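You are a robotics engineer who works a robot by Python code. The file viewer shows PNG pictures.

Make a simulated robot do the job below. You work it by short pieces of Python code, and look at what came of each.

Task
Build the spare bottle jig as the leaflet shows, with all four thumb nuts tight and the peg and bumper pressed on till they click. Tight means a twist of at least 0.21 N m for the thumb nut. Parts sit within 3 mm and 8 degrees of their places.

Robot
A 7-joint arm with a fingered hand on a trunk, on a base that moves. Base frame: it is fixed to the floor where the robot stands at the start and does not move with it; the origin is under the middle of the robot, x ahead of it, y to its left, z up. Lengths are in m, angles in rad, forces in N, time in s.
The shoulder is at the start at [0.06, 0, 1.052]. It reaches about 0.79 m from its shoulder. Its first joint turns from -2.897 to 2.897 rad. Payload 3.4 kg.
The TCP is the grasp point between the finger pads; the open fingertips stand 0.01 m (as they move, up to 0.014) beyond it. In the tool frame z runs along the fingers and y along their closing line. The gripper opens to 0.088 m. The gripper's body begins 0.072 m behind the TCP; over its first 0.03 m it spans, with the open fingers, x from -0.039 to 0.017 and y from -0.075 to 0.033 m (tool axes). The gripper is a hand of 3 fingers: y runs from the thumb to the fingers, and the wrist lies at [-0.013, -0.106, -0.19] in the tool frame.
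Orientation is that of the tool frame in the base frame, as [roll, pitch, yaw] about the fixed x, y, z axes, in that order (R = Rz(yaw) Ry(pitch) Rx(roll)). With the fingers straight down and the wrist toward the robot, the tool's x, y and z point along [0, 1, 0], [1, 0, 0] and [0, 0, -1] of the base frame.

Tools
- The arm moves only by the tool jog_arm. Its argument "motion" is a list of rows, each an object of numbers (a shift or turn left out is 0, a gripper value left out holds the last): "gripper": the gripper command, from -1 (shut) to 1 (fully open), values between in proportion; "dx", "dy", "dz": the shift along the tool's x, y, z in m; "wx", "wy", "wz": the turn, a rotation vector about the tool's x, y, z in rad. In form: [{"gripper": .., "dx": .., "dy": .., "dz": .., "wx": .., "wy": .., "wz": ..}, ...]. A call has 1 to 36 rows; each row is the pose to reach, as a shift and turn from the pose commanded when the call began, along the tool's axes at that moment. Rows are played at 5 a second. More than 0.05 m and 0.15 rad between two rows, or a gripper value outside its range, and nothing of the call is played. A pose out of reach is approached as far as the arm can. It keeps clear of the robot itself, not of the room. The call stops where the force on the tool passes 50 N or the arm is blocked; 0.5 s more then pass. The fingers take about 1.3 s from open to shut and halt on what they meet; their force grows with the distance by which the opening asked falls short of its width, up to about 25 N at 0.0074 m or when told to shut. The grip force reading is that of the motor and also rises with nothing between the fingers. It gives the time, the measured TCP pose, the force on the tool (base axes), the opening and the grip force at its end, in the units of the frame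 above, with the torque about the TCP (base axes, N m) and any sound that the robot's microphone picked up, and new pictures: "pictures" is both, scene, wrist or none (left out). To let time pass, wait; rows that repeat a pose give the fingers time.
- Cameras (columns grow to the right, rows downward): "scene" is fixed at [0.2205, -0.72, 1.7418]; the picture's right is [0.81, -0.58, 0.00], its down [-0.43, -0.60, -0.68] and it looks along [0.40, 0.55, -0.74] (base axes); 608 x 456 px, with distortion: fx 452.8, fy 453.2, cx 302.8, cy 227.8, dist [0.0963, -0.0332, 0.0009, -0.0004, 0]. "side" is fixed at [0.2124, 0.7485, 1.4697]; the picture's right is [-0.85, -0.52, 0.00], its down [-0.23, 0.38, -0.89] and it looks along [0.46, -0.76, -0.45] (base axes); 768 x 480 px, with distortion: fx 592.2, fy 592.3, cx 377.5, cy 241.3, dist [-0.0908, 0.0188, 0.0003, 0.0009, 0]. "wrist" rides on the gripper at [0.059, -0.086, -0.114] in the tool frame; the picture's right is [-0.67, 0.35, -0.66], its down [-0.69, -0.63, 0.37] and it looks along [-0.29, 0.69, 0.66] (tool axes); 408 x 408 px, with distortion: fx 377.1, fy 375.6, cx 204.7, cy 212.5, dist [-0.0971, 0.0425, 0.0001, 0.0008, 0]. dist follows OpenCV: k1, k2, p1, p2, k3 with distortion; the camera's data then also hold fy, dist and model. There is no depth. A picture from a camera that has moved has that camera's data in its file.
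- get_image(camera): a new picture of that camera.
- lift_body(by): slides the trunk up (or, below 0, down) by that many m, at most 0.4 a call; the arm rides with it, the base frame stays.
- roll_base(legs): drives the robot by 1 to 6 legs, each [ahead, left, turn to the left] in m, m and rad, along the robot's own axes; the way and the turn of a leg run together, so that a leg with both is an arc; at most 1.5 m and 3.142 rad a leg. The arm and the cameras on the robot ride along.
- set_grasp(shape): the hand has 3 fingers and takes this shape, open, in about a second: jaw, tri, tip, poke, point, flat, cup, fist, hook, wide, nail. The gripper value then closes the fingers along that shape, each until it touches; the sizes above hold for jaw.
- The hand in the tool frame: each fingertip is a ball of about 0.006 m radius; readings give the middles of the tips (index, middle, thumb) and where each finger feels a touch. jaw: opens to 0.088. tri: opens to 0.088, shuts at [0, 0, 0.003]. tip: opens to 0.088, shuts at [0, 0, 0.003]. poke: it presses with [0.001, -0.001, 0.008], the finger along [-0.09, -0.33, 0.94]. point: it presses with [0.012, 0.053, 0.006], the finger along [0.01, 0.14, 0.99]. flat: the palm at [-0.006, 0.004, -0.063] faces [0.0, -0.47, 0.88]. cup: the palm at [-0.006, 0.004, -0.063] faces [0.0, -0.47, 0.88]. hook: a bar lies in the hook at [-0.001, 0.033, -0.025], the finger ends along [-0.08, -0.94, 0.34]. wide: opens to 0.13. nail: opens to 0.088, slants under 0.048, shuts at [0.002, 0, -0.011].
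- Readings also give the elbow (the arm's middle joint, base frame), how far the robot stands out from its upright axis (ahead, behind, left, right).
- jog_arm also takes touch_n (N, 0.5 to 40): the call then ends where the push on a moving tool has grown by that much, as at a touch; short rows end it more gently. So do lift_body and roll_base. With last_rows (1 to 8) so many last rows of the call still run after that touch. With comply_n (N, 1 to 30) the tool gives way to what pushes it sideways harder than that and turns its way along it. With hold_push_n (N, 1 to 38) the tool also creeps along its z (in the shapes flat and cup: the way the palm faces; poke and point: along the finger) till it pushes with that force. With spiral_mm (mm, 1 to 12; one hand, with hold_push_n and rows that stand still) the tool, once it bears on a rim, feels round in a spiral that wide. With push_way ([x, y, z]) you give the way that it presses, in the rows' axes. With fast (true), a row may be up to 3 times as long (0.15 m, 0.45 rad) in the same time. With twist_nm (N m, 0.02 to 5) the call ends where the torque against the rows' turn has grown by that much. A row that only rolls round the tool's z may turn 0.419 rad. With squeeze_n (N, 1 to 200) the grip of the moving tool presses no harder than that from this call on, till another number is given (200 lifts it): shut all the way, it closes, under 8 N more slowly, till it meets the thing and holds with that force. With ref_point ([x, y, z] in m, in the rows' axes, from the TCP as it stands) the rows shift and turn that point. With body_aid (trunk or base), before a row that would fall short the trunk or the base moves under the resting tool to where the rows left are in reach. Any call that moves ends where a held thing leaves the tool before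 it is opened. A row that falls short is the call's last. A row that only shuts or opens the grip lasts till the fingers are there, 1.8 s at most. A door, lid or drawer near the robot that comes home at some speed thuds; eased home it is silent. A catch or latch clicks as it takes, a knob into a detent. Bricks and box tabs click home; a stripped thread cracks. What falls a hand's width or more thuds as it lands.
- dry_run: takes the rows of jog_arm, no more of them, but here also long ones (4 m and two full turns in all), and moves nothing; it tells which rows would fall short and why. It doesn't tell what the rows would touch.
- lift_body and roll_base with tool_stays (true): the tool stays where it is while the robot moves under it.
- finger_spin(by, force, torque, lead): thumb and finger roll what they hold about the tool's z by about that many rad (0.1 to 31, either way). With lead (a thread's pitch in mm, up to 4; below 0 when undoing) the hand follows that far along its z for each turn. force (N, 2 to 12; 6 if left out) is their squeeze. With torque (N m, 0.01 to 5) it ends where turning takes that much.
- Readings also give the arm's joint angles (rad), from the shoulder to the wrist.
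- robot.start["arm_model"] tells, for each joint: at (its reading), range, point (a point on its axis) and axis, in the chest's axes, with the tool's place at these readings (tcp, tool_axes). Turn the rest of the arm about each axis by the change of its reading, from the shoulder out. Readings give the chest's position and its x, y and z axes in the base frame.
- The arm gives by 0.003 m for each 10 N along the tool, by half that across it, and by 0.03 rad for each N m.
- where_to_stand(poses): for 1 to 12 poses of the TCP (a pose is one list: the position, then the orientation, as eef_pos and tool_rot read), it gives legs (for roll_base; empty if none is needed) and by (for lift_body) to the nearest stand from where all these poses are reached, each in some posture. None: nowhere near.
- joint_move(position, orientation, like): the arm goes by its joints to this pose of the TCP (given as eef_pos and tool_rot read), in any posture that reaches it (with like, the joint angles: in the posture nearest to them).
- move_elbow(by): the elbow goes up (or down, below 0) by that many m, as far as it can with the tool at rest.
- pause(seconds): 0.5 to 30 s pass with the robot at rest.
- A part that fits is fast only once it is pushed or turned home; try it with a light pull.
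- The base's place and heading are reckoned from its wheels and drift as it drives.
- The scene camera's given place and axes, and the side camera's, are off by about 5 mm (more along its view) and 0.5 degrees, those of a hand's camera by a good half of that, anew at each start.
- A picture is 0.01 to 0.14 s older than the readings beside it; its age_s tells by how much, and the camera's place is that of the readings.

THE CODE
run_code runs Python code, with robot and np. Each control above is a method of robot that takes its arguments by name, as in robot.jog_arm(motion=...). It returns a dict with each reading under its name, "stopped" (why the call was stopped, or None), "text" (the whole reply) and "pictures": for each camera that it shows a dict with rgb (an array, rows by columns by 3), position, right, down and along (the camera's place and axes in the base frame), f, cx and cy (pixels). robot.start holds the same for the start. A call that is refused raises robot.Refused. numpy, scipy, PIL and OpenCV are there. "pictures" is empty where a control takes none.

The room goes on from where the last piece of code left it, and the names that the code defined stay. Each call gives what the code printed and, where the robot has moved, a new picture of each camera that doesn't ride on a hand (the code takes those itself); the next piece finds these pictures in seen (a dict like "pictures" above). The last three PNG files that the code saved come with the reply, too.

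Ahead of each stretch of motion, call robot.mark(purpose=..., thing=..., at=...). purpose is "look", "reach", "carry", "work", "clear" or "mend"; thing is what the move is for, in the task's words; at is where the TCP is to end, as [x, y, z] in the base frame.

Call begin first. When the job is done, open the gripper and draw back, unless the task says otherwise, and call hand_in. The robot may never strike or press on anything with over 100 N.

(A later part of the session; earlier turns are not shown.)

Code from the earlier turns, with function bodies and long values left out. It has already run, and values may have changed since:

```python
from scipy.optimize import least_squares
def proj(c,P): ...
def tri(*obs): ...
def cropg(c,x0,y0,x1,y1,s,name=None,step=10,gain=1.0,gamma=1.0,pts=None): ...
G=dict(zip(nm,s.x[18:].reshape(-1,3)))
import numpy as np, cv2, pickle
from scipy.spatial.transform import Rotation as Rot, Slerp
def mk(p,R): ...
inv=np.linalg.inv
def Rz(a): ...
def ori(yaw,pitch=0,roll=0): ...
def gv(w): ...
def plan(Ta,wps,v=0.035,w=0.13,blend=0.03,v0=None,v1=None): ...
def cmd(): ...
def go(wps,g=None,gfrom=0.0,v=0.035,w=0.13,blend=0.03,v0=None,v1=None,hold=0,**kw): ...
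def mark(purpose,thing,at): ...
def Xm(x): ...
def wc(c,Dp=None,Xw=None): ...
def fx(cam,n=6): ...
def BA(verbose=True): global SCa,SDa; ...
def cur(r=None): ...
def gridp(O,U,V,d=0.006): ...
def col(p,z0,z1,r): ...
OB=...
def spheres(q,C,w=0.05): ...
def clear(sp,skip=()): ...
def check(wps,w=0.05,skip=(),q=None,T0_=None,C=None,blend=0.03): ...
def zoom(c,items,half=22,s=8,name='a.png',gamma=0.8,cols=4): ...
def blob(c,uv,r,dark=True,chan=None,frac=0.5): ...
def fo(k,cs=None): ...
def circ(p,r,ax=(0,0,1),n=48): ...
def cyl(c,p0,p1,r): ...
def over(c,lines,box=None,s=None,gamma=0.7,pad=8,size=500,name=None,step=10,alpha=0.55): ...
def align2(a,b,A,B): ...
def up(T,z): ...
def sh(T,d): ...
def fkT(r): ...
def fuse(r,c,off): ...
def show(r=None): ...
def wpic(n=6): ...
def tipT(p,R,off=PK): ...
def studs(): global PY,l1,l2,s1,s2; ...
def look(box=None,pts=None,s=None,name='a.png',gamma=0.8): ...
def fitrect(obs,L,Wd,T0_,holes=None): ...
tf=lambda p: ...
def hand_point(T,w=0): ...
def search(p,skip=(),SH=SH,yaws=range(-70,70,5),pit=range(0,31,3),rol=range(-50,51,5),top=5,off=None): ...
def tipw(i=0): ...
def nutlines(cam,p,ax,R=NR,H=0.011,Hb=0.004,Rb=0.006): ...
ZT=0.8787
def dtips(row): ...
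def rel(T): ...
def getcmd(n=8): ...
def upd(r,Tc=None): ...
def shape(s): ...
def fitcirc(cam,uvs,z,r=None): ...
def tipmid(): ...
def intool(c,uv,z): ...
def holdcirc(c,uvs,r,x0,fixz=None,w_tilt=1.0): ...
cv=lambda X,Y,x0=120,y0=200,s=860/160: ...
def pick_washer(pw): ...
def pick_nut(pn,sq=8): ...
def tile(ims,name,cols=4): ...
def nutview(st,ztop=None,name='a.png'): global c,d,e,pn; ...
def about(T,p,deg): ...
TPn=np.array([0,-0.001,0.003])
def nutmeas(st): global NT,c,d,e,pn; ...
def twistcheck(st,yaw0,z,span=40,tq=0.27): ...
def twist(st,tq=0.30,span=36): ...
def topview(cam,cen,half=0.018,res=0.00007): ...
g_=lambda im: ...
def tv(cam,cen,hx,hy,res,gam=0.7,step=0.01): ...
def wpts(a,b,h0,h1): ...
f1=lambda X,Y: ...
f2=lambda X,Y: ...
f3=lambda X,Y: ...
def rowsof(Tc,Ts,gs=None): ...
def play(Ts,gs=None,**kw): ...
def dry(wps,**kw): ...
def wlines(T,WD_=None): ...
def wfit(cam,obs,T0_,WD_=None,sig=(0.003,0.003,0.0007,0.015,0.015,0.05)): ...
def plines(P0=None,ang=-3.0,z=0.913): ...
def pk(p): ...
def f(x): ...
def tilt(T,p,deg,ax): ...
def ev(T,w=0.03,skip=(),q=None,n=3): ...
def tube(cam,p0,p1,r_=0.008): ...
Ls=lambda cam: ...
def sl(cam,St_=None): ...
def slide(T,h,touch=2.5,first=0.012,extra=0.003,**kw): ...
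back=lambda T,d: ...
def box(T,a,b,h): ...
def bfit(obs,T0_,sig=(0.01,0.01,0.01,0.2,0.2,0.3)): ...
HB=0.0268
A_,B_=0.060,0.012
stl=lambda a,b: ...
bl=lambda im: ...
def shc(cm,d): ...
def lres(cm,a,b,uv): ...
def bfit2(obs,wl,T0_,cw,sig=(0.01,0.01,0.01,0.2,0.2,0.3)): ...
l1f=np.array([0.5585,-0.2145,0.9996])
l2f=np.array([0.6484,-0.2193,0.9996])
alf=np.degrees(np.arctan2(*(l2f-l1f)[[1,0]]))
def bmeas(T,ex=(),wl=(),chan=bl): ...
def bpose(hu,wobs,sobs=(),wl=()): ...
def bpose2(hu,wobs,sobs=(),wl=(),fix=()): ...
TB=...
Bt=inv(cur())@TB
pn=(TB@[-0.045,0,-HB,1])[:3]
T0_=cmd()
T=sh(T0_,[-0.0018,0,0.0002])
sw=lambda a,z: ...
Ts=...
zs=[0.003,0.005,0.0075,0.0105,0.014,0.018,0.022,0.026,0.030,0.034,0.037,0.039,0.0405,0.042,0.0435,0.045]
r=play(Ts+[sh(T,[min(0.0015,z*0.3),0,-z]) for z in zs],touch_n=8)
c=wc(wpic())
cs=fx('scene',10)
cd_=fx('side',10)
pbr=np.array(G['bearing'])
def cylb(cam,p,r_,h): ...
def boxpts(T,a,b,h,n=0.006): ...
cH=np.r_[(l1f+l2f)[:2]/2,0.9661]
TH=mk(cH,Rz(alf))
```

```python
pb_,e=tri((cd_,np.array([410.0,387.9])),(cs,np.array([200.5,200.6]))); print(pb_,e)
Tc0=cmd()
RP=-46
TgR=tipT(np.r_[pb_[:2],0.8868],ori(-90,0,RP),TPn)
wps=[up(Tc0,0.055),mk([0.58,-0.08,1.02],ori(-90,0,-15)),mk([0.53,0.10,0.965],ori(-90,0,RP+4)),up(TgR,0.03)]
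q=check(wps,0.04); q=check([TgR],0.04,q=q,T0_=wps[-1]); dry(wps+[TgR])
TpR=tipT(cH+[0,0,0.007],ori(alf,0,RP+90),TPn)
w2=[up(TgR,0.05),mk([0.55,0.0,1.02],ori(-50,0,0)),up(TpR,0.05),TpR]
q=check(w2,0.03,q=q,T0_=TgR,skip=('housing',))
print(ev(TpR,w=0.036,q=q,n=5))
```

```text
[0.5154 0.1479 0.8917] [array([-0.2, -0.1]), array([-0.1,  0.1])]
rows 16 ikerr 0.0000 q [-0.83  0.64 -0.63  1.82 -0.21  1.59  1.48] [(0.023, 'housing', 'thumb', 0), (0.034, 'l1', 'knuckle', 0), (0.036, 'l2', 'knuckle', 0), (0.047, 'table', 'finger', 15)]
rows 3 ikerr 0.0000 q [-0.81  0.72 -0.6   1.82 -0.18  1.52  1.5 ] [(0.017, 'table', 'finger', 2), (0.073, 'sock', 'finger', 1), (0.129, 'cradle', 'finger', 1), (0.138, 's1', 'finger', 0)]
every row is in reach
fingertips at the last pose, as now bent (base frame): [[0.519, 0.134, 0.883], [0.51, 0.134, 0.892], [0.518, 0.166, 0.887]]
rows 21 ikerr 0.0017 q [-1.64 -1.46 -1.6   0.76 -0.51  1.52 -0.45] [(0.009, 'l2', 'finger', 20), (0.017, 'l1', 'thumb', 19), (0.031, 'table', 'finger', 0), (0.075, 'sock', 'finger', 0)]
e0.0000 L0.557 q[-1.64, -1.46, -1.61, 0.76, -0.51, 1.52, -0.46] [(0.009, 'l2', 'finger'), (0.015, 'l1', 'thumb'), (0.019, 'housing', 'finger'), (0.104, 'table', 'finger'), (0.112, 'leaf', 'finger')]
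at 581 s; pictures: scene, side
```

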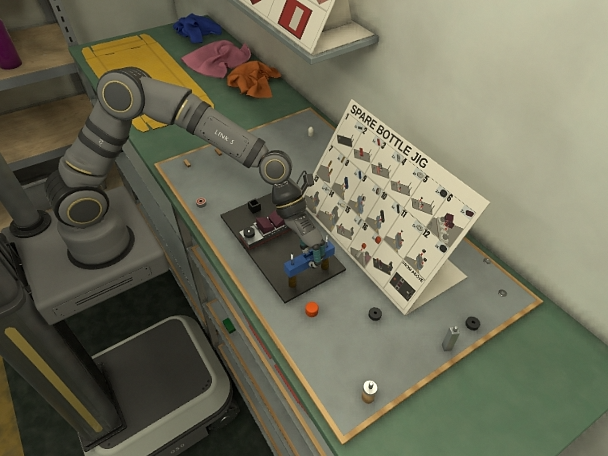

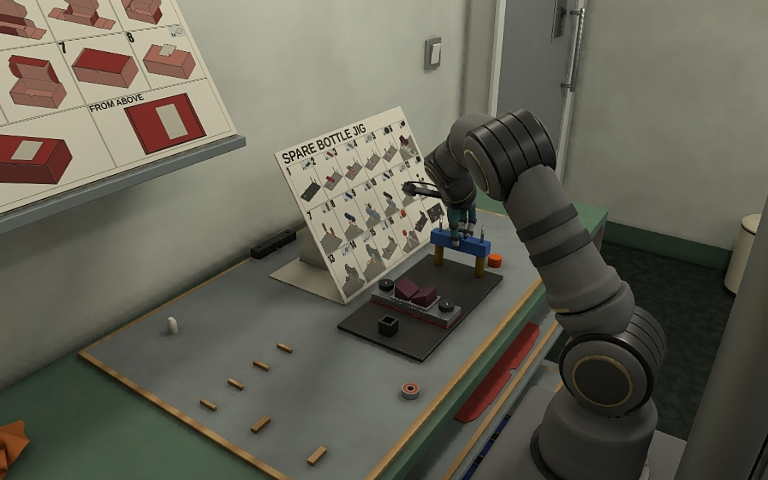

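```python
w2=[up(TgR,0.04),mk([0.60,0.02,1.01],ori(-60,0,-20)),mk([0.62,-0.15,1.05],ori(-25,0,15)),up(TpR,0.05),TpR]
q=check(wps+[TgR],0.04); q=check(w2,0.03,q=q,T0_=TgR,skip=('housing',))
Ts=plan(cmd(),wps+[TgR])[1::2]+plan(TgR,w2)
print(len(Ts)); print(robot.dry_run(motion=rowsof(cmd(),Ts[:36] if len(Ts)<=36 else Ts[:8]+Ts[9::2]+[Ts[-1]]))['text'])
```

```text
rows 16 ikerr 0.0000 q [-0.81  0.72 -0.6   1.82 -0.18  1.52  1.5 ] [(0.017, 'table', 'finger', 15), (0.024, 'housing', 'thumb', 0), (0.034, 'l1', 'knuckle', 0), (0.036, 'l2', 'knuckle', 0)]
rows 21 ikerr 0.0000 q [-1.67 -1.32 -1.92  0.76 -0.18  1.49 -0.56] [(0.009, 'l2', 'finger', 20), (0.017, 'l1', 'thumb', 19), (0.031, 'table', 'finger', 0), (0.064, 'sock', 'finger', 3)]
29
every row is in reach
fingertips at the last pose, as now bent (base frame): [[0.618, -0.214, 0.976], [0.617, -0.223, 0.967], [0.586, -0.216, 0.975]]
at 581 s; pictures: scene, side
```

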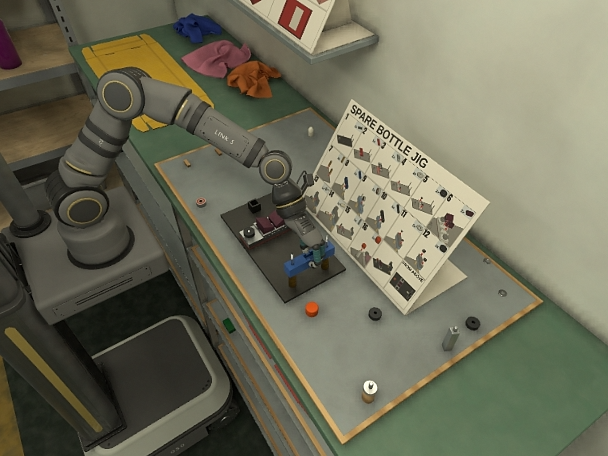

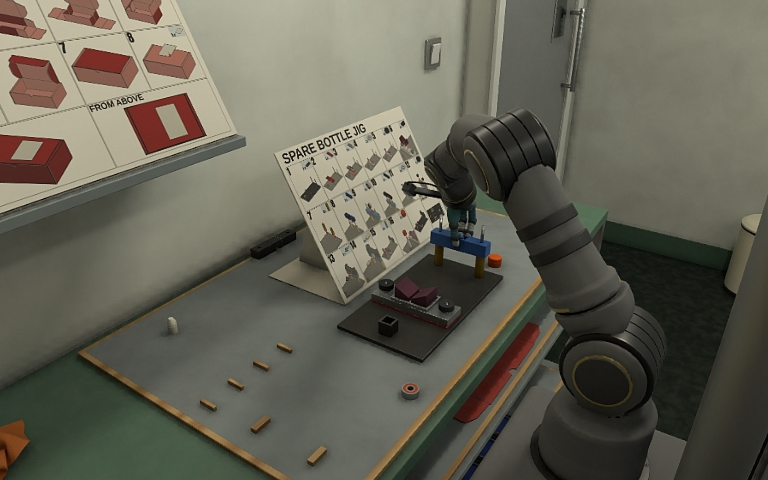

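```python
mark('clear','blue housing',up(Tc0,0.055))
r=play([up(Tc0,0.002)],[gv(0.038)])
mark('reach','bearing',TgR)
r=go(wps,v0=0.012,v1=0.01)
r=shape('tip')
c=wc(wpic()); cs=fx('scene',10); cd_=fx('side',10)
def cylp(cam,p,r_,h): return cyl(cam,p-[0,0,h],p,r_)+[circ(p,0.0048)]
L=box(TH,A_,B_,HB)
tile([over(c,cylp(c,pb_,0.013,0.012),size=780,pad=40,alpha=0.4),over(cd_,L,size=780,alpha=0.35),over(cs,L,size=780,alpha=0.35)],'a.png',2)
```

```text
t582.0 p [ 0.6051 -0.2206  0.9565] yaw-90.2 z [-0.007 -0.008 -1.   ] F [-0.3, 0.0, -0.7] M [-0.02, 0.01, 0.0] w 0.0219 gf 0.0 q [-0.01, 0.58, -0.8, 1.66, -0.18, 0.65, 1.03] stop: - {}
   meas-cmd mm [ 0.6 -1.8  0.2] deg 0.30 spread 7.3
t585.9 p [0.518  0.1483 0.9194] yaw-89.7 z [-0.721 -0.005 -0.693] F [-0.1, 0.0, -0.1] M [0.01, 0.02, 0.0] w 0.0371 gf 0.1 q [-0.81, 0.62, -0.59, 1.83, -0.23, 1.59, 1.49] stop: - {}
   meas-cmd mm [0.4 1.3 0.5] deg 0.33 spread 0.9
t586.8 p [0.5179 0.1476 0.9194] yaw-89.8 z [-0.72  -0.004 -0.694] F [-0.9, 0.1, -1.0] M [-0.02, 0.02, -0.06] w 0.0833 gf 0.0 q [-0.8, 0.62, -0.6, 1.83, -0.23, 1.59, 1.49] stop: - {}
   meas-cmd mm [0.4 0.7 0.5] deg 0.26 spread 0.5
pic 98
at 587 s; pictures: scene, side, a.png
```

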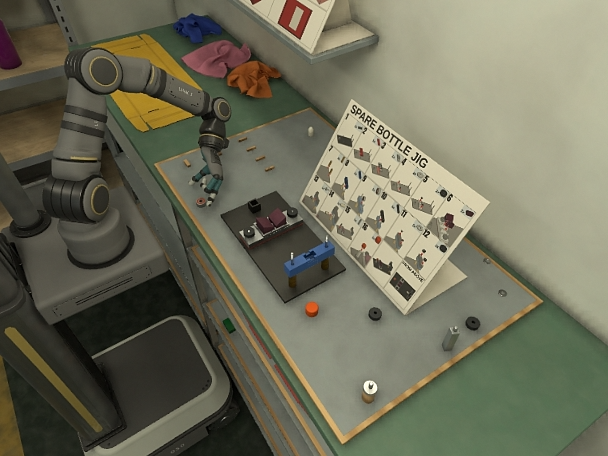

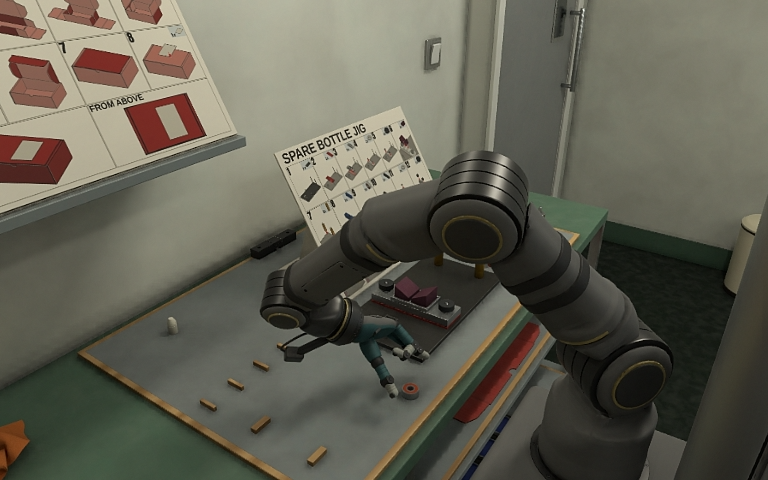

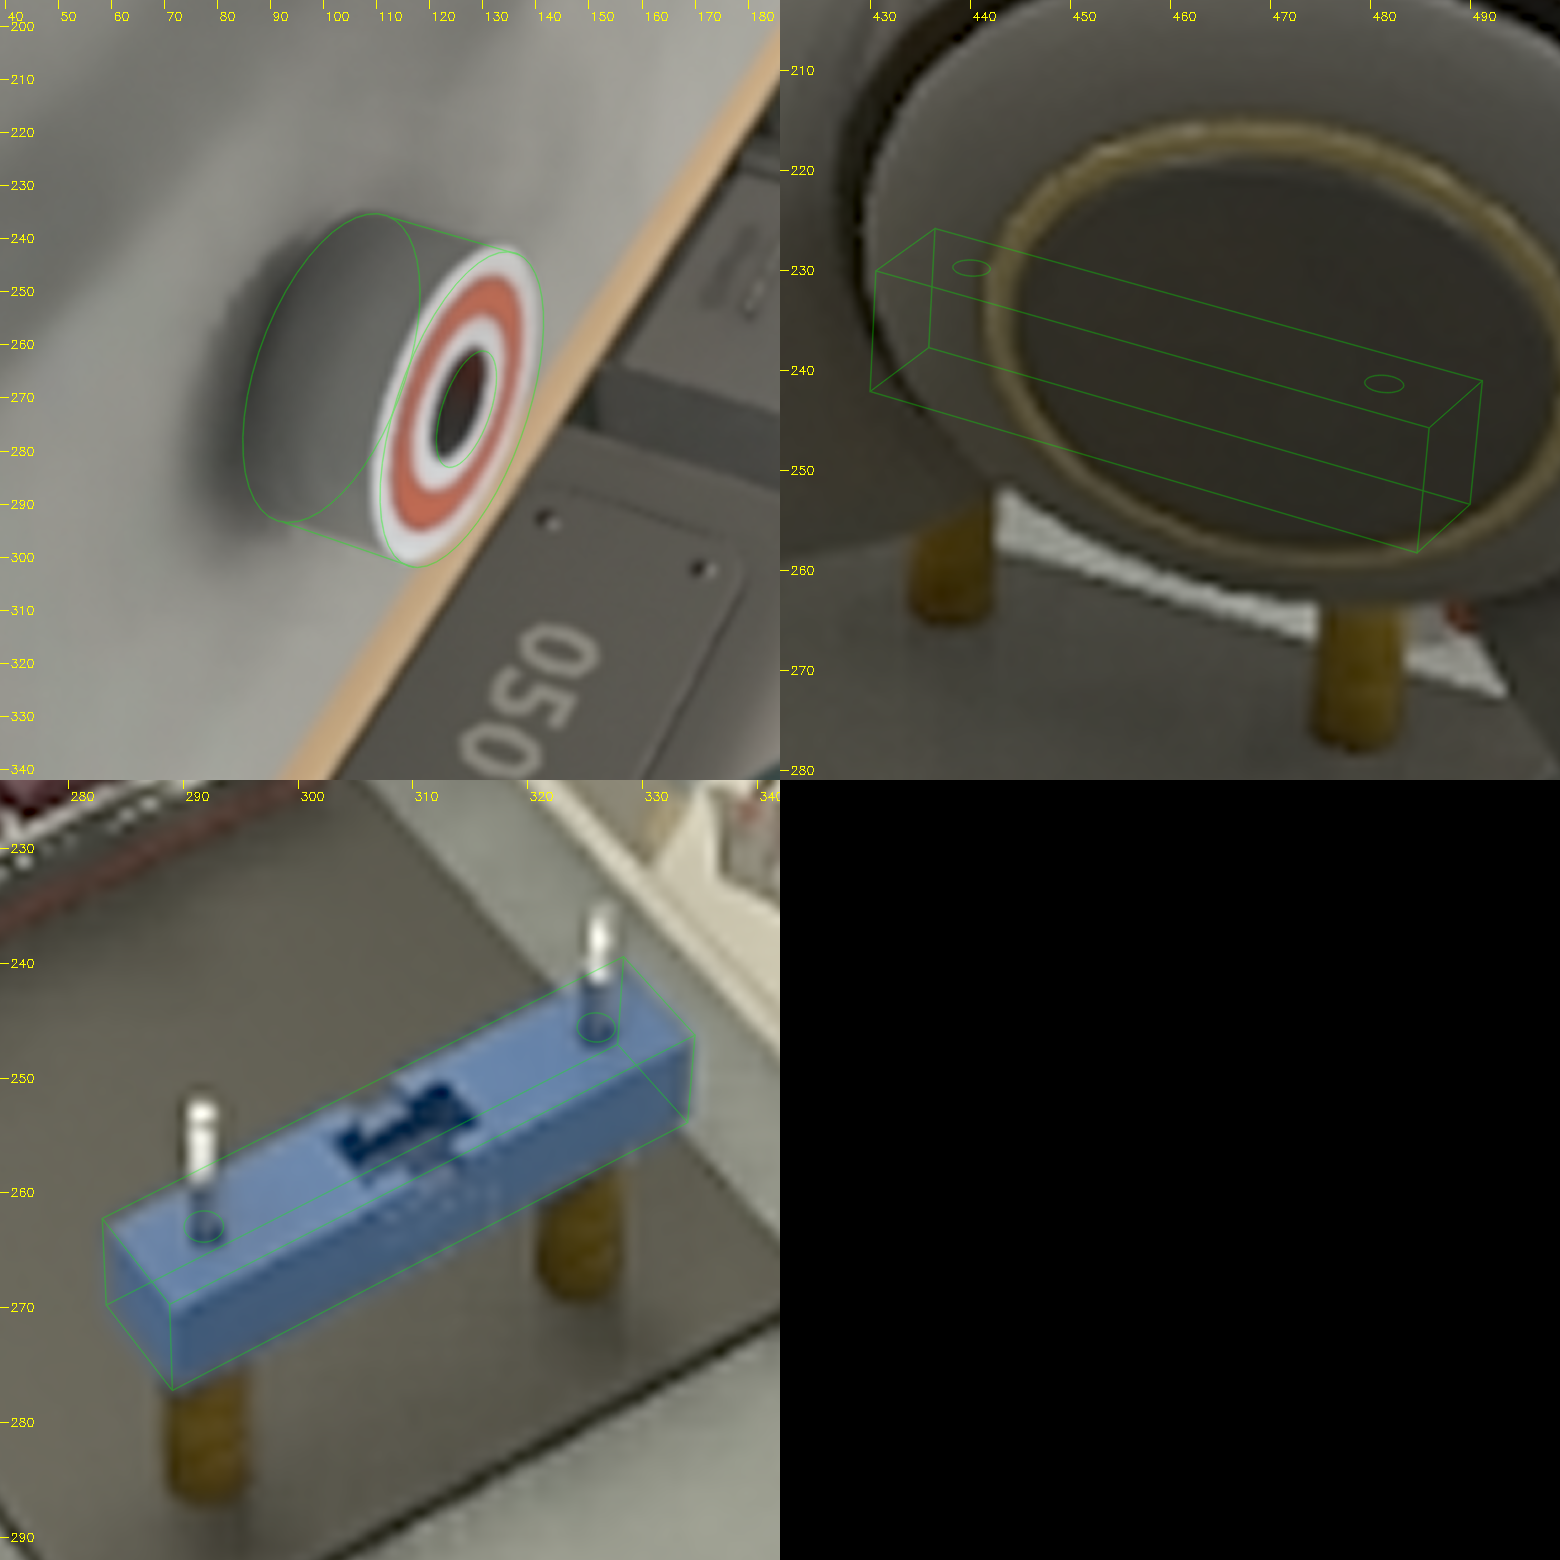

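```python
pb2,e=tri((cd_,np.array([410.0,387.9])),(cs,np.array([200.5,200.6])),(c,np.array([125.3,271.3]))); print(pb2,e)
pbt=np.array([pb2[0],pb2[1],0.8908])
Tn=cur(); TgR=sh(cmd(),pbt-[0,0,0.0048]-(Tn[:3,:3]@TPn+Tn[:3,3]))
r=go([TgR],g=gv(0.042),v=0.008,v0=0.006,v1=0.003)
print(tipw(0),tipw(2))
r=play([cmd()]*2,[gv(0.032),-1],squeeze_n=9); print(r['fingertips'])
Tg_m=cur()
Rt=inv(Tg_m)@mk(pbt-[0,0,0.006],Rz(0))   # bearing frame: centre, z = its axis
mark('carry','bearing',cH+[0,0,0.007])
r=go([up(cmd(),0.03)],v=0.012,v0=0.004); print(r['fingertips'])
c=wc(wpic())
def brl(cam,T,r_=0.013,h=0.006):
    a=(T@[0,0,h,1])[:3]; b=(T@[0,0,-h,1])[:3]; return cyl(cam,b,a,r_)+[circ(a,0.0047,T[:3,2]),circ(b,0.0047,T[:3,2])]
over(c,brl(c,cur()@Rt),size=800,pad=40,alpha=0.4,name='a.png'); print(Rt)
```

```text
[0.5156 0.148  0.8914] [array([-0.3,  0. ]), array([-0. ,  0.1]), array([0.8, 0.3])]
t588.4 p [0.5182 0.1464 0.8884] yaw-89.9 z [-0.721 -0.003 -0.693] F [-0.4, -0.2, 0.5] M [0.01, -0.02, -0.01] w 0.0425 gf 0.0 q [-0.78, 0.7, -0.57, 1.82, -0.2, 1.52, 1.51] stop: - {'touch': [None, None, [0.0024, -0.0318, 0.0101]]}
   meas-cmd mm [0.9 0.  0.8] deg 0.22 spread 0.6
[0.5153 0.1201 0.8852] [0.5164 0.1743 0.8861]
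t589.7 p [0.5186 0.1464 0.888 ] yaw-89.8 z [-0.72  -0.004 -0.694] F [0.3, 0.5, -0.2] M [0.01, -0.03, -0.01] w 0.0254 gf 5.6 q [-0.78, 0.7, -0.57, 1.82, -0.2, 1.52, 1.51] stop: stopped in row 2: the held thing left the tool; the commanded pose is now the measured one {'mean force': [-0.17, 0.34, 0.12], 'touch': [[0.0005, 0.0122, 0.004], None, [-0.0001, -0.0143, 0.0031]]}
   meas-cmd mm [1.  0.  0.1] deg 0.20 spread 0.5
[[0.0004, 0.0164, 0.0032], [-0.007, -0.0029, -0.0411], [0.0, -0.0178, 0.002]]
t591.2 p [0.5179 0.1465 0.9182] yaw-89.8 z [-0.72  -0.004 -0.694] F [-0.2, 0.2, -0.4] M [0.02, 0.01, -0.01] w 0.0217 gf 8.7 q [-0.8, 0.63, -0.59, 1.83, -0.24, 1.59, 1.49] stop: - {'touch': [[0.0006, 0.0125, 0.0027], None, [-0.0002, -0.0133, 0.0025]]}
   meas-cmd mm [0.4 0.1 0.2] deg 0.20 spread 0.7
[[-0.0008, 0.0165, 0.003], [-0.0074, -0.0026, -0.0486], [0.0004, -0.0175, 0.002]]
pic 99
[[ 0.6936  0.0008 -0.7203  0.0002]
 [ 0.0032 -1.      0.002  -0.0016]
 [-0.7203 -0.0037 -0.6936  0.0044]
 [ 0.      0.      0.      1.    ]]
at 591 s; pictures: scene, side, a.png
```

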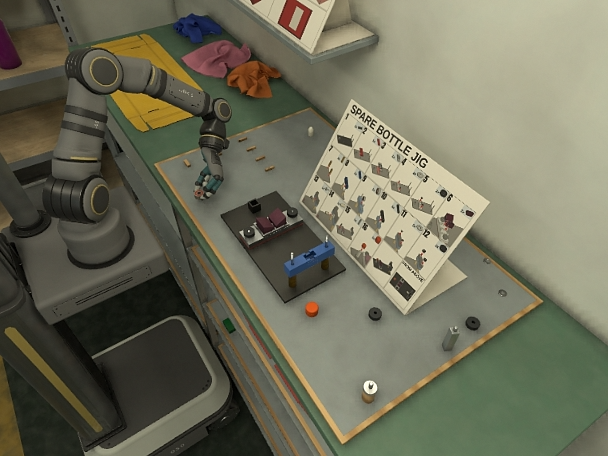

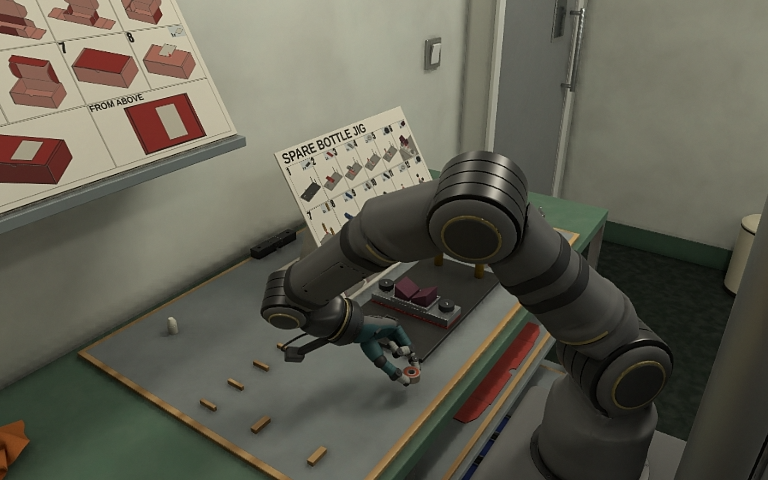

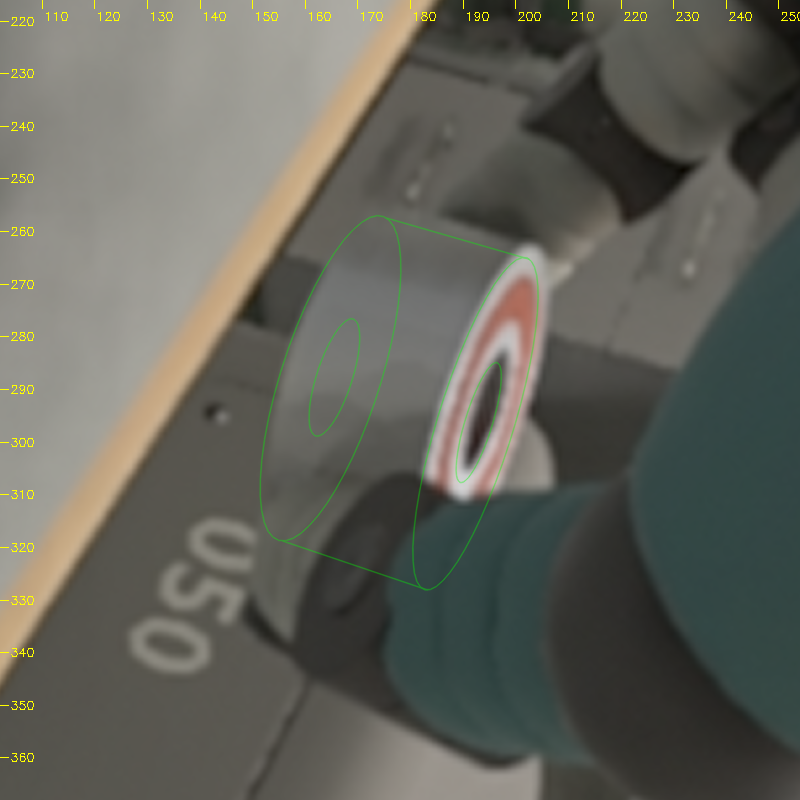

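```python
Rt[1,3]+=0.0009
# target: bearing axis along the housing's cross direction; hand rolled by +90 about the closing line
Rp=ori(alf,0,RP+90); pc=Rt[:3,3]
TpR=tipT(cH,Rp,pc); print((TpR@Rt).round(3))
w2=[sh(cmd(),[0.015,-0.01,0.03]),mk([0.60,0.02,1.02],ori(-60,0,-20)),mk([0.61,-0.15,1.055],ori(-25,0,15)),up(TpR,0.065),up(TpR,0.04),up(TpR,0.0165)]
dry(w2)
r=go(w2,v=0.03,w=0.12,v0=0.012,v1=0.005,blend=0.02); print(r['fingertips'])
c=wc(wpic()); cs=fx('scene',10); cd_=fx('side',10)
def pocket(T):
    p=lambda x,y,z=0:(T@[x,y,z,1])[:3]
    return [np.array([p(x,y) for x,y in((0.0135,0.0064),(0.0135,-0.0064),(-0.0135,-0.0064),(-0.0135,0.0064),(0.0135,0.0064))])]+box(T,A_,B_,HB)[:1]
tile([over(c,brl(c,cur()@Rt)+pocket(TH),box=(90,150,290,400),s=4,alpha=0.35),np.vstack([over(cs,brl(cs,cur()@Rt)+pocket(TH),box=(280,225,340,270),s=11,alpha=0.3),over(cd_,brl(cd_,cur()@Rt)+pocket(TH),box=(430,205,490,250),s=11,alpha=0.3)])],'a.png')
```

```text
[[ 0.003 -0.999 -0.051  0.603]
 [-0.002  0.051 -0.999 -0.217]
 [ 1.     0.003 -0.001  0.966]
 [ 0.     0.     0.     1.   ]]
every row is in reach
fingertips at the last pose, as now bent (base frame): [[0.621, -0.219, 0.984], [0.6, -0.259, 1.016], [0.588, -0.218, 0.985]]
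t597.1 p [ 0.6052 -0.2209  0.9866] yaw-3.0 z [ 0.033  0.693 -0.721] F [0.3, -0.1, -0.3] M [-0.01, 0.0, 0.01] w 0.0215 gf 9.4 q [-1.69, -1.33, -1.87, 0.71, -0.24, 1.52, -0.53] stop: - {'touch': [[0.0, 0.0115, 0.0023], None, [-0.0012, -0.0131, 0.0017]]}
   meas-cmd mm [ 1.2 -0.8  1. ] deg 0.28 spread 0.7
[[-0.0008, 0.0165, 0.003], [-0.0074, -0.0026, -0.0486], [-0.0013, -0.0175, 0.0021]]
pic 100
at 597 s; pictures: scene, side, a.png
```

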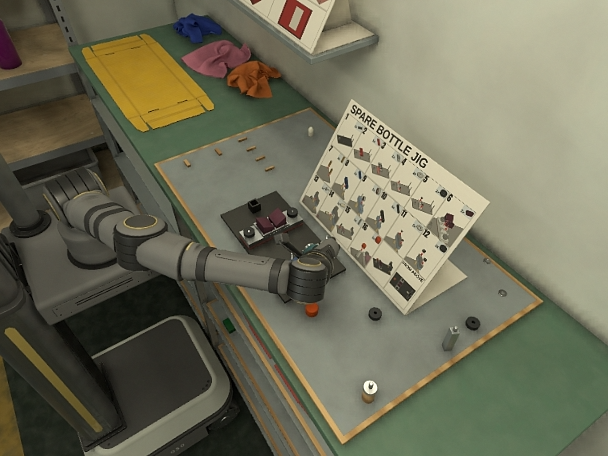

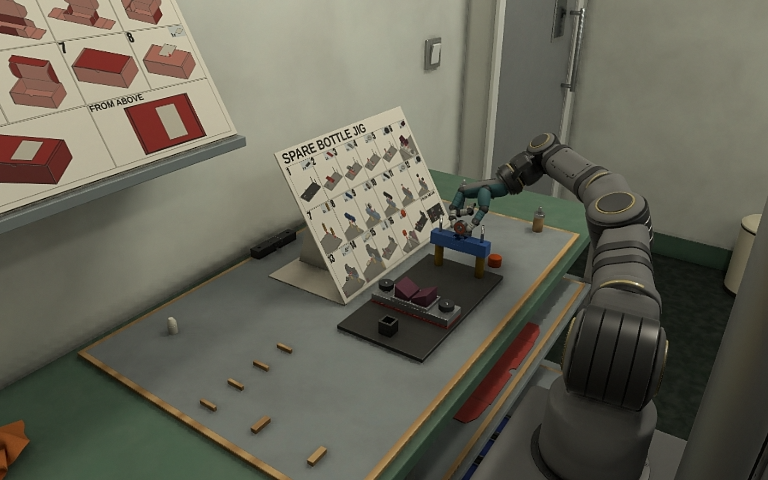

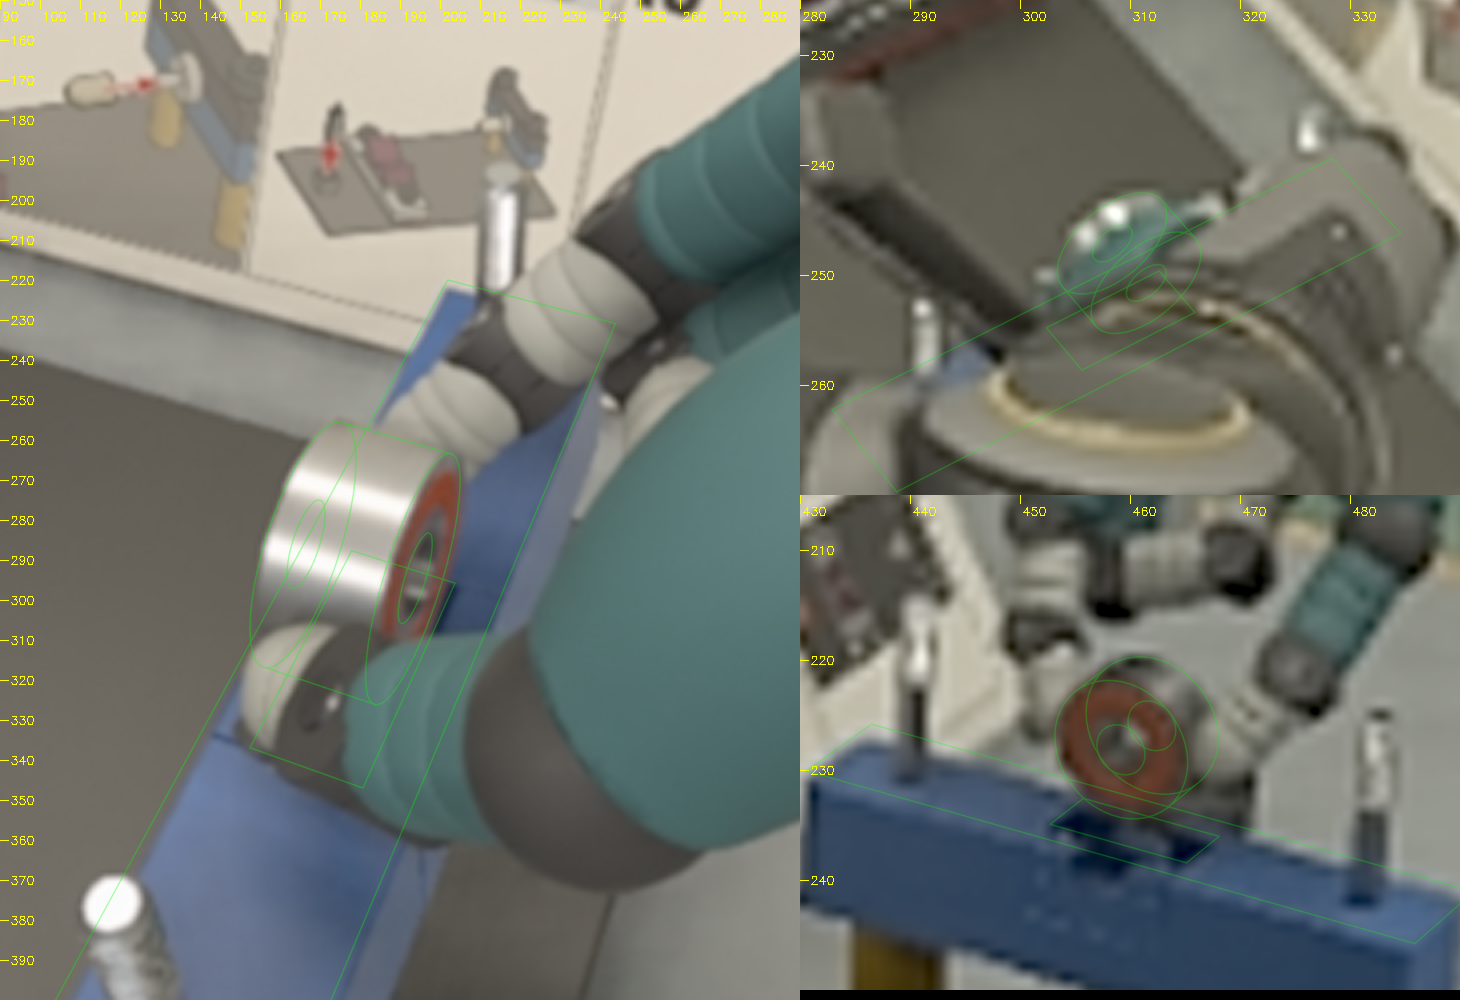

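```python
tile([cropg(c,140,210,250,320,8,step=10,gamma=0.8),cropg(c,100,310,210,408,6.4,step=10,gamma=0.8)],'a.png')
```

```text
at 597 s; pictures: a.png
```

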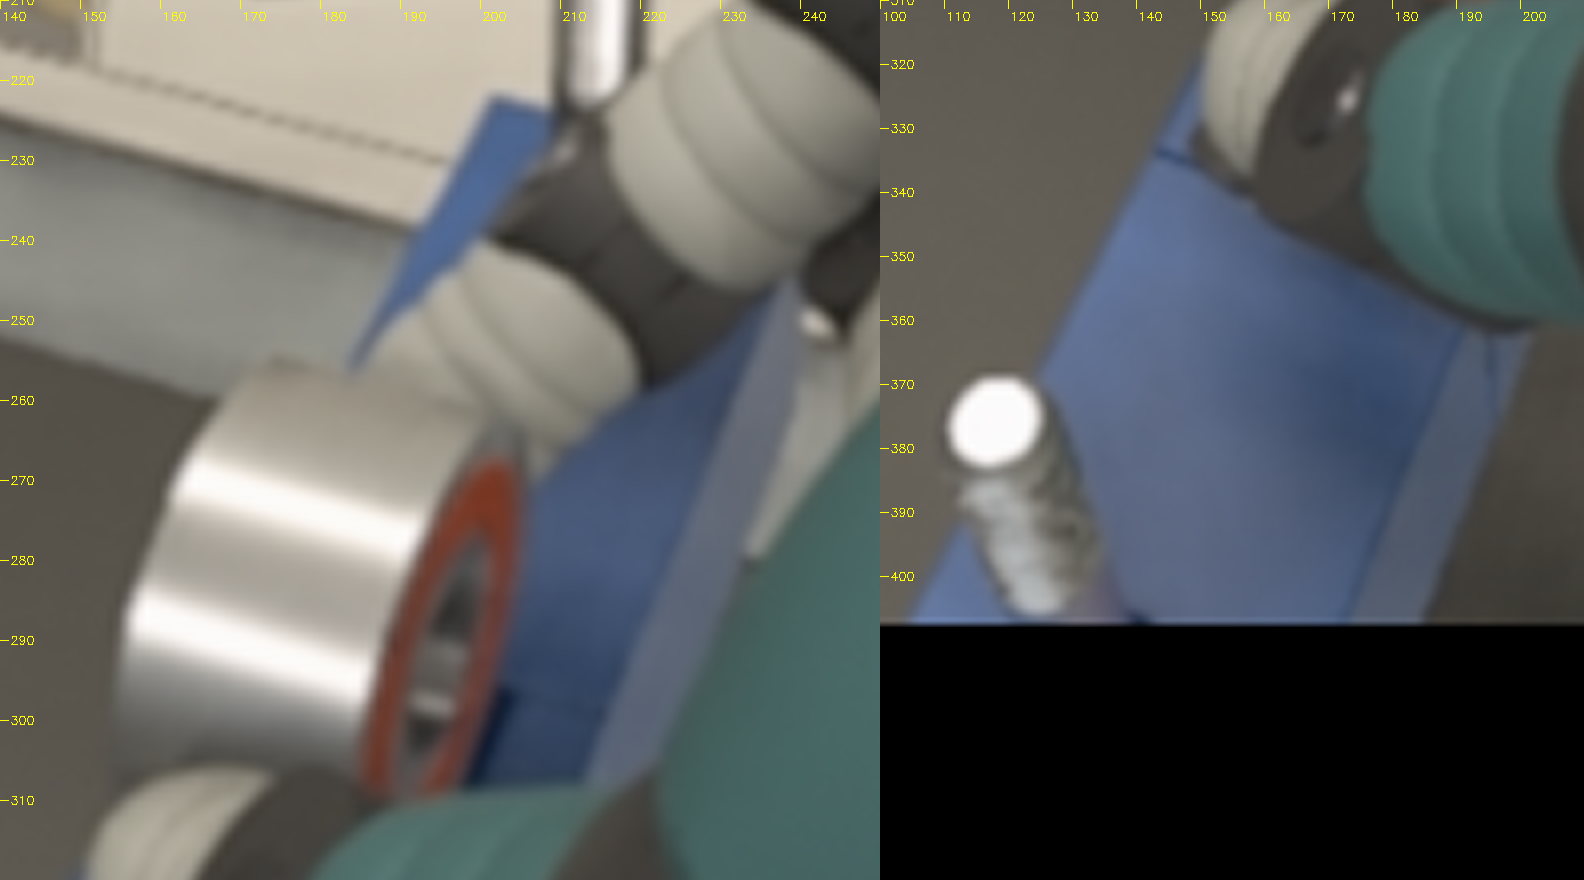

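```python
def dcurve(cm,pts3,uv):
    Q=proj(cm,pts3); A=Q[:-1]; d=Q[1:]-A; t=np.clip(((np.array(uv)-A)*d).sum(1)/np.maximum((d*d).sum(1),1e-12),0,1); E=A+d*t[:,None]-uv; i=np.argmin((E*E).sum(1)); n=np.array([-d[i,1],d[i,0]]); return E[i]@n/np.linalg.norm(n)
def gfit(T0_,pts,curves,sig,extra=None,verbose=True):
    "pts: (cam,p,uv,sg); curves: (cam,local polyline,[uv..],sg)"
    def f(x):
        T=T0_@Xm(x); g=lambda P:np.atleast_2d(P)@T[:3,:3].T+T[:3,3]; r=[]
        for cm,p,uv,sg in pts: r+=list((proj(cm,g(np.array(p,float)))[0]-uv)/sg)
        for cm,P,uvs,sg in curves: r+=[dcurve(cm,g(P),uv)/sg for uv in uvs]
        return np.r_[r,x/np.array(sig)]
    s=least_squares(f,np.zeros(6),x_scale=0.001,diff_step=None)
    if verbose: print('res',f(s.x).round(1),'x',s.x.round(4))
    return T0_@Xm(s.x)
ln=lambda a,b,n=12: np.linspace(a,b,n)
THw=gfit(up(TH,-0.0007),[(c,(A_,B_,0),(201.7,221.8),0.7),(c,(-0.0135,B_,0),(142.7,333.3),0.7),(c,(0.0135,-0.0064,0),(204.5,296.3),0.8),(c,(0.0135,-B_,0),(216,299.5),1.0)],
   [(c,ln([A_,B_,0],[-A_,B_,0]),[(183.3,256),(126,366),(104.5,407)],0.5),(c,ln([A_,-B_,0],[-A_,-B_,0]),[(236,250),(213.5,306),(191,362),(173.5,406)],0.5),(c,ln([A_,-B_,-HB],[-A_,-B_,-HB]),[(222.5,303),(202,363),(184.5,406)],0.7)],(0.003,0.003,0.001,0.005,0.005,0.02))
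Tb0=cur()@Rt; print(Tb0[:3,2])
cf=lambda z,r_=0.013: circ(np.array([0,0,z]),r_,n=96)
Tb=gfit(Tb0,[(c,(0,0,0.006),(195.0,293.7),0.8)],[(c,cf(0.006),[(186.3,292),(191,277),(197,266.5),(202.5,262.3),(205.8,270),(203.8,290),(198,307)],0.6),(c,cf(-0.006),[(174,254.3),(166,262),(160,274),(155.5,290),(154,303)],0.6)],(0.001,0.001,0.001,0.06,0.06,0.01))
rel_=inv(THw)@Tb; print('centre in housing frame mm',rel_[:3,3]*1000,'axis',rel_[:3,2])
over(c,brl(c,Tb)+pocket(THw),box=(130,210,250,370),s=6,alpha=0.35,name='a.png')
```

```text
res [-0.6 -0.7  0.1  0.1 -0.1  0.1 -0.   0.3  0.3  0.5  0.3  0.6  0.  -0.2  0.2 -2.6  0.4 -1.1  0.4 -0.  -1.5  0.9  0.2  0.7] x [ 0.0011 -0.0001 -0.0015  0.0047  0.001   0.0137]
[-0.0496 -0.9988  0.0003]
res [-0.1 -0.6  0.  -0.7  0.1  0.8  0.3 -0.6  0.3 -0.9 -0.4 -0.2  0.4  0.8  0.1 -0.5  0.3  0.   0.6 -0. ] x [ 0.0001 -0.0005  0.0003  0.0019  0.037  -0.0001]
centre in housing frame mm [ 0.5699 -0.789  19.8314] axis [-0.0079 -0.9991  0.042 ]
at 597 s; pictures: a.png
```

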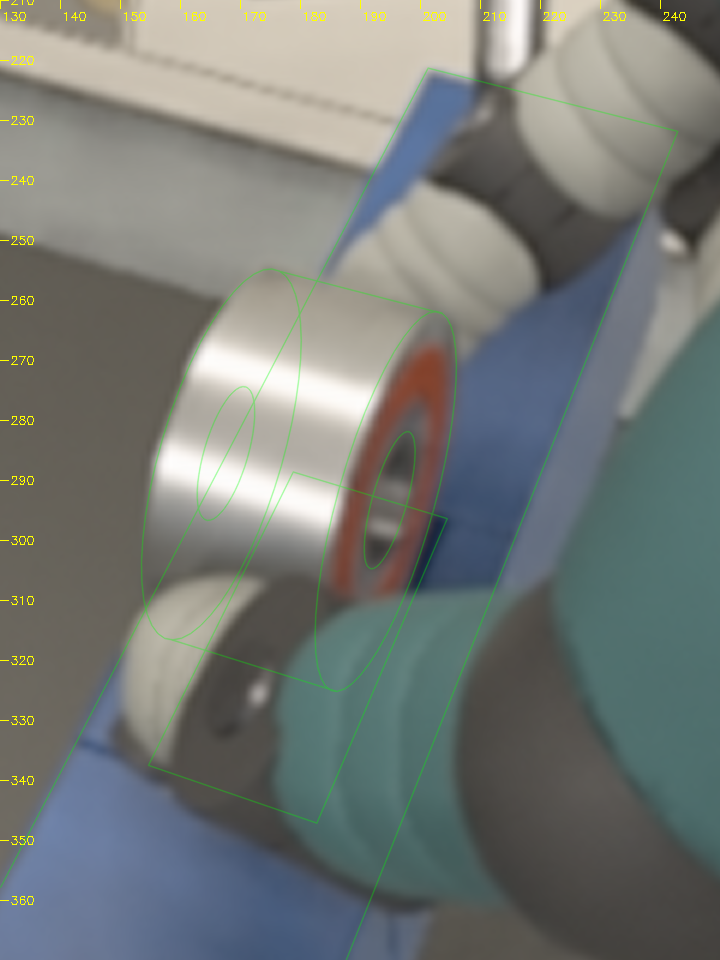

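```python
T0_=cmd(); pcw=Tb[:3,3]; uxh=THw[:3,0]; uyh=THw[:3,1]
T=sh(tilt(T0_,pcw,2.0,uxh),-0.0005*uxh+0.0006*uyh)
print((inv(THw)@T@inv(T0_)@Tb)[:3,2:])
Rt=inv(cur())@Tb
r=play([up(T,-z) for z in (0.001,0.0025,0.004,0.0052,0.0064,0.0076,0.0088,0.010,0.0112,0.0124,0.0134)],touch_n=2)
print((inv(THw)@cur()@Rt)[:3,3]*1000)
c=wc(wpic()); cd_=fx('side',10)
tile([over(c,brl(c,cur()@Rt)+pocket(THw),box=(130,210,250,370),s=6,alpha=0.25),cropg(cd_,435,210,490,255,15,step=5,gamma=0.6)],'a.png')
```

```text
[[-0.0079  0.0001]
 [-0.9999 -0.0002]
 [ 0.0072  0.0198]]
t600.0 p [ 0.6043 -0.2202  0.9749] yaw-3.0 z [ 0.034  0.716 -0.697] F [-0.3, -0.9, -0.3] M [-0.01, 0.0, -0.03] w 0.0211 gf 7.2 q [-1.69, -1.37, -1.87, 0.7, -0.24, 1.53, -0.54] stop: stopped in row 11: the force on the tool changed by as much as was asked; the commanded po {'touch': [[0.0009, 0.0129, 0.0027], None, [-0.0014, -0.0124, 0.0034]]}
   meas-cmd mm [-0.1 -0.2 -0.3] deg 0.27 spread 0.6
[-0.3787 -0.0349  8.2084]
pic 101
at 600 s; pictures: scene, side, a.png
```

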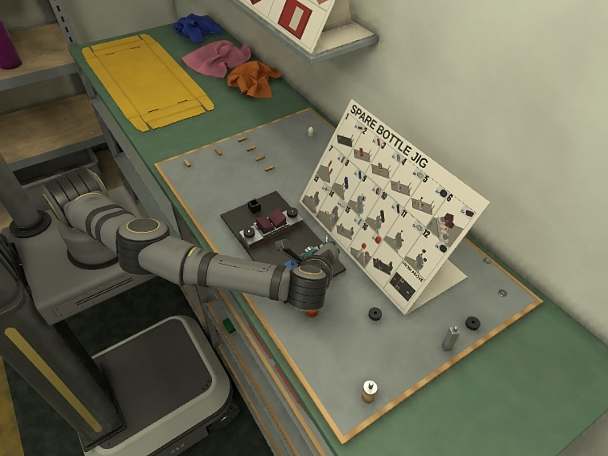

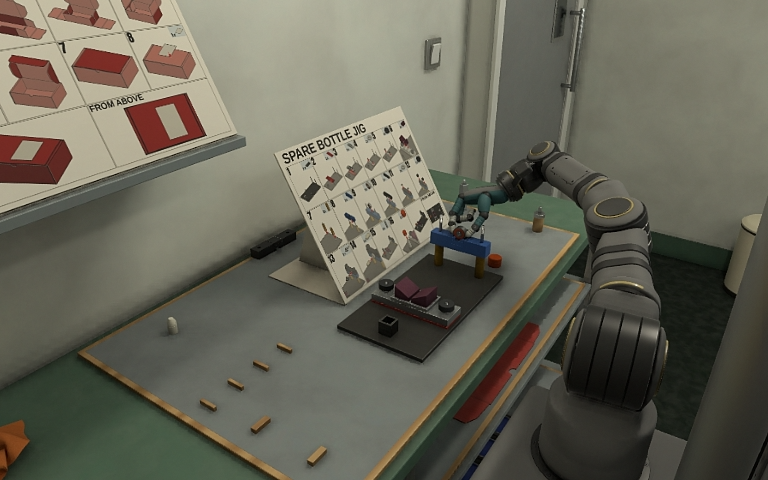

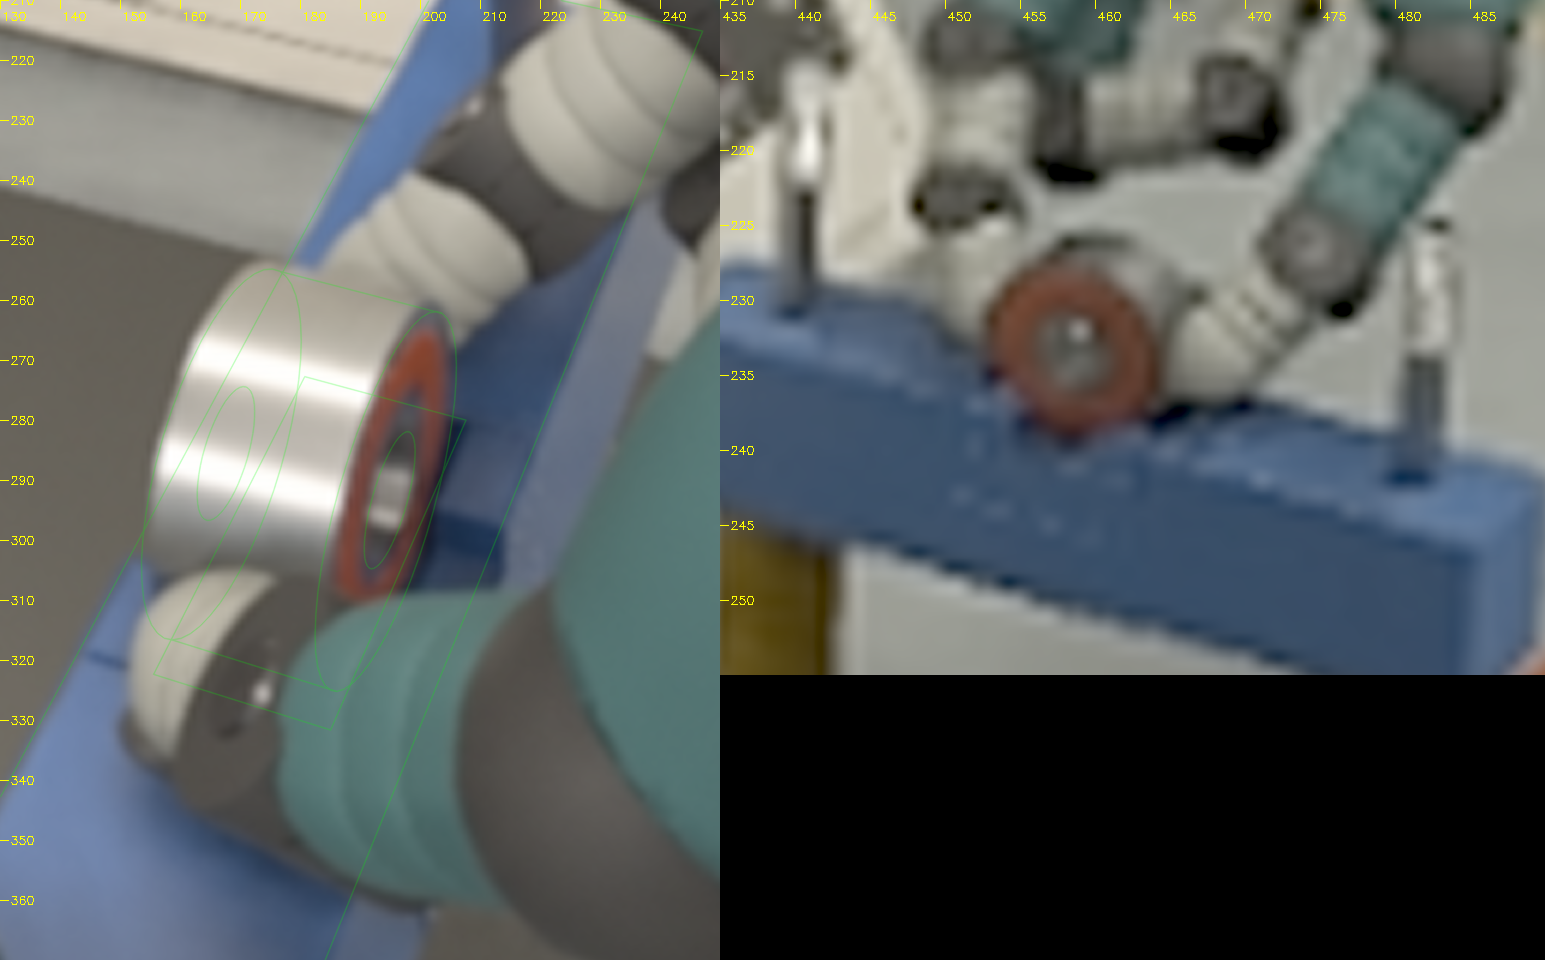

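```python
Tc0=cmd()
mark('clear','bearing',back(up(Tc0,0.03),0.02))
r=play([Tc0,up(Tc0,0.0005),up(Tc0,0.0008),up(Tc0,0.001),up(Tc0,0.002)],[gv(0.031)]*5)
c=wc(wpic()); cd_=fx('side',10)
Tfin=THw@mk([0,0,0],Rot.from_euler('x',90,degrees=True).as_matrix())
tile([over(c,brl(c,Tfin)+pocket(THw),box=(130,210,250,370),s=6,alpha=0.25),cropg(cd_,435,210,490,255,15,step=5,gamma=0.6)],'a.png')
```

```text
t602.2 p [ 0.6046 -0.2201  0.9777] yaw-2.9 z [ 0.034  0.717 -0.697] F [-0.2, -0.5, 0.7] M [-0.02, -0.02, -0.02] w 0.0323 gf 0.0 q [-1.7, -1.36, -1.87, 0.69, -0.24, 1.54, -0.53] stop: - {}
   meas-cmd mm [ 0.3 -0.1  0.4] deg 0.23 spread 0.5
pic 102
at 602 s; pictures: scene, side, a.png
```

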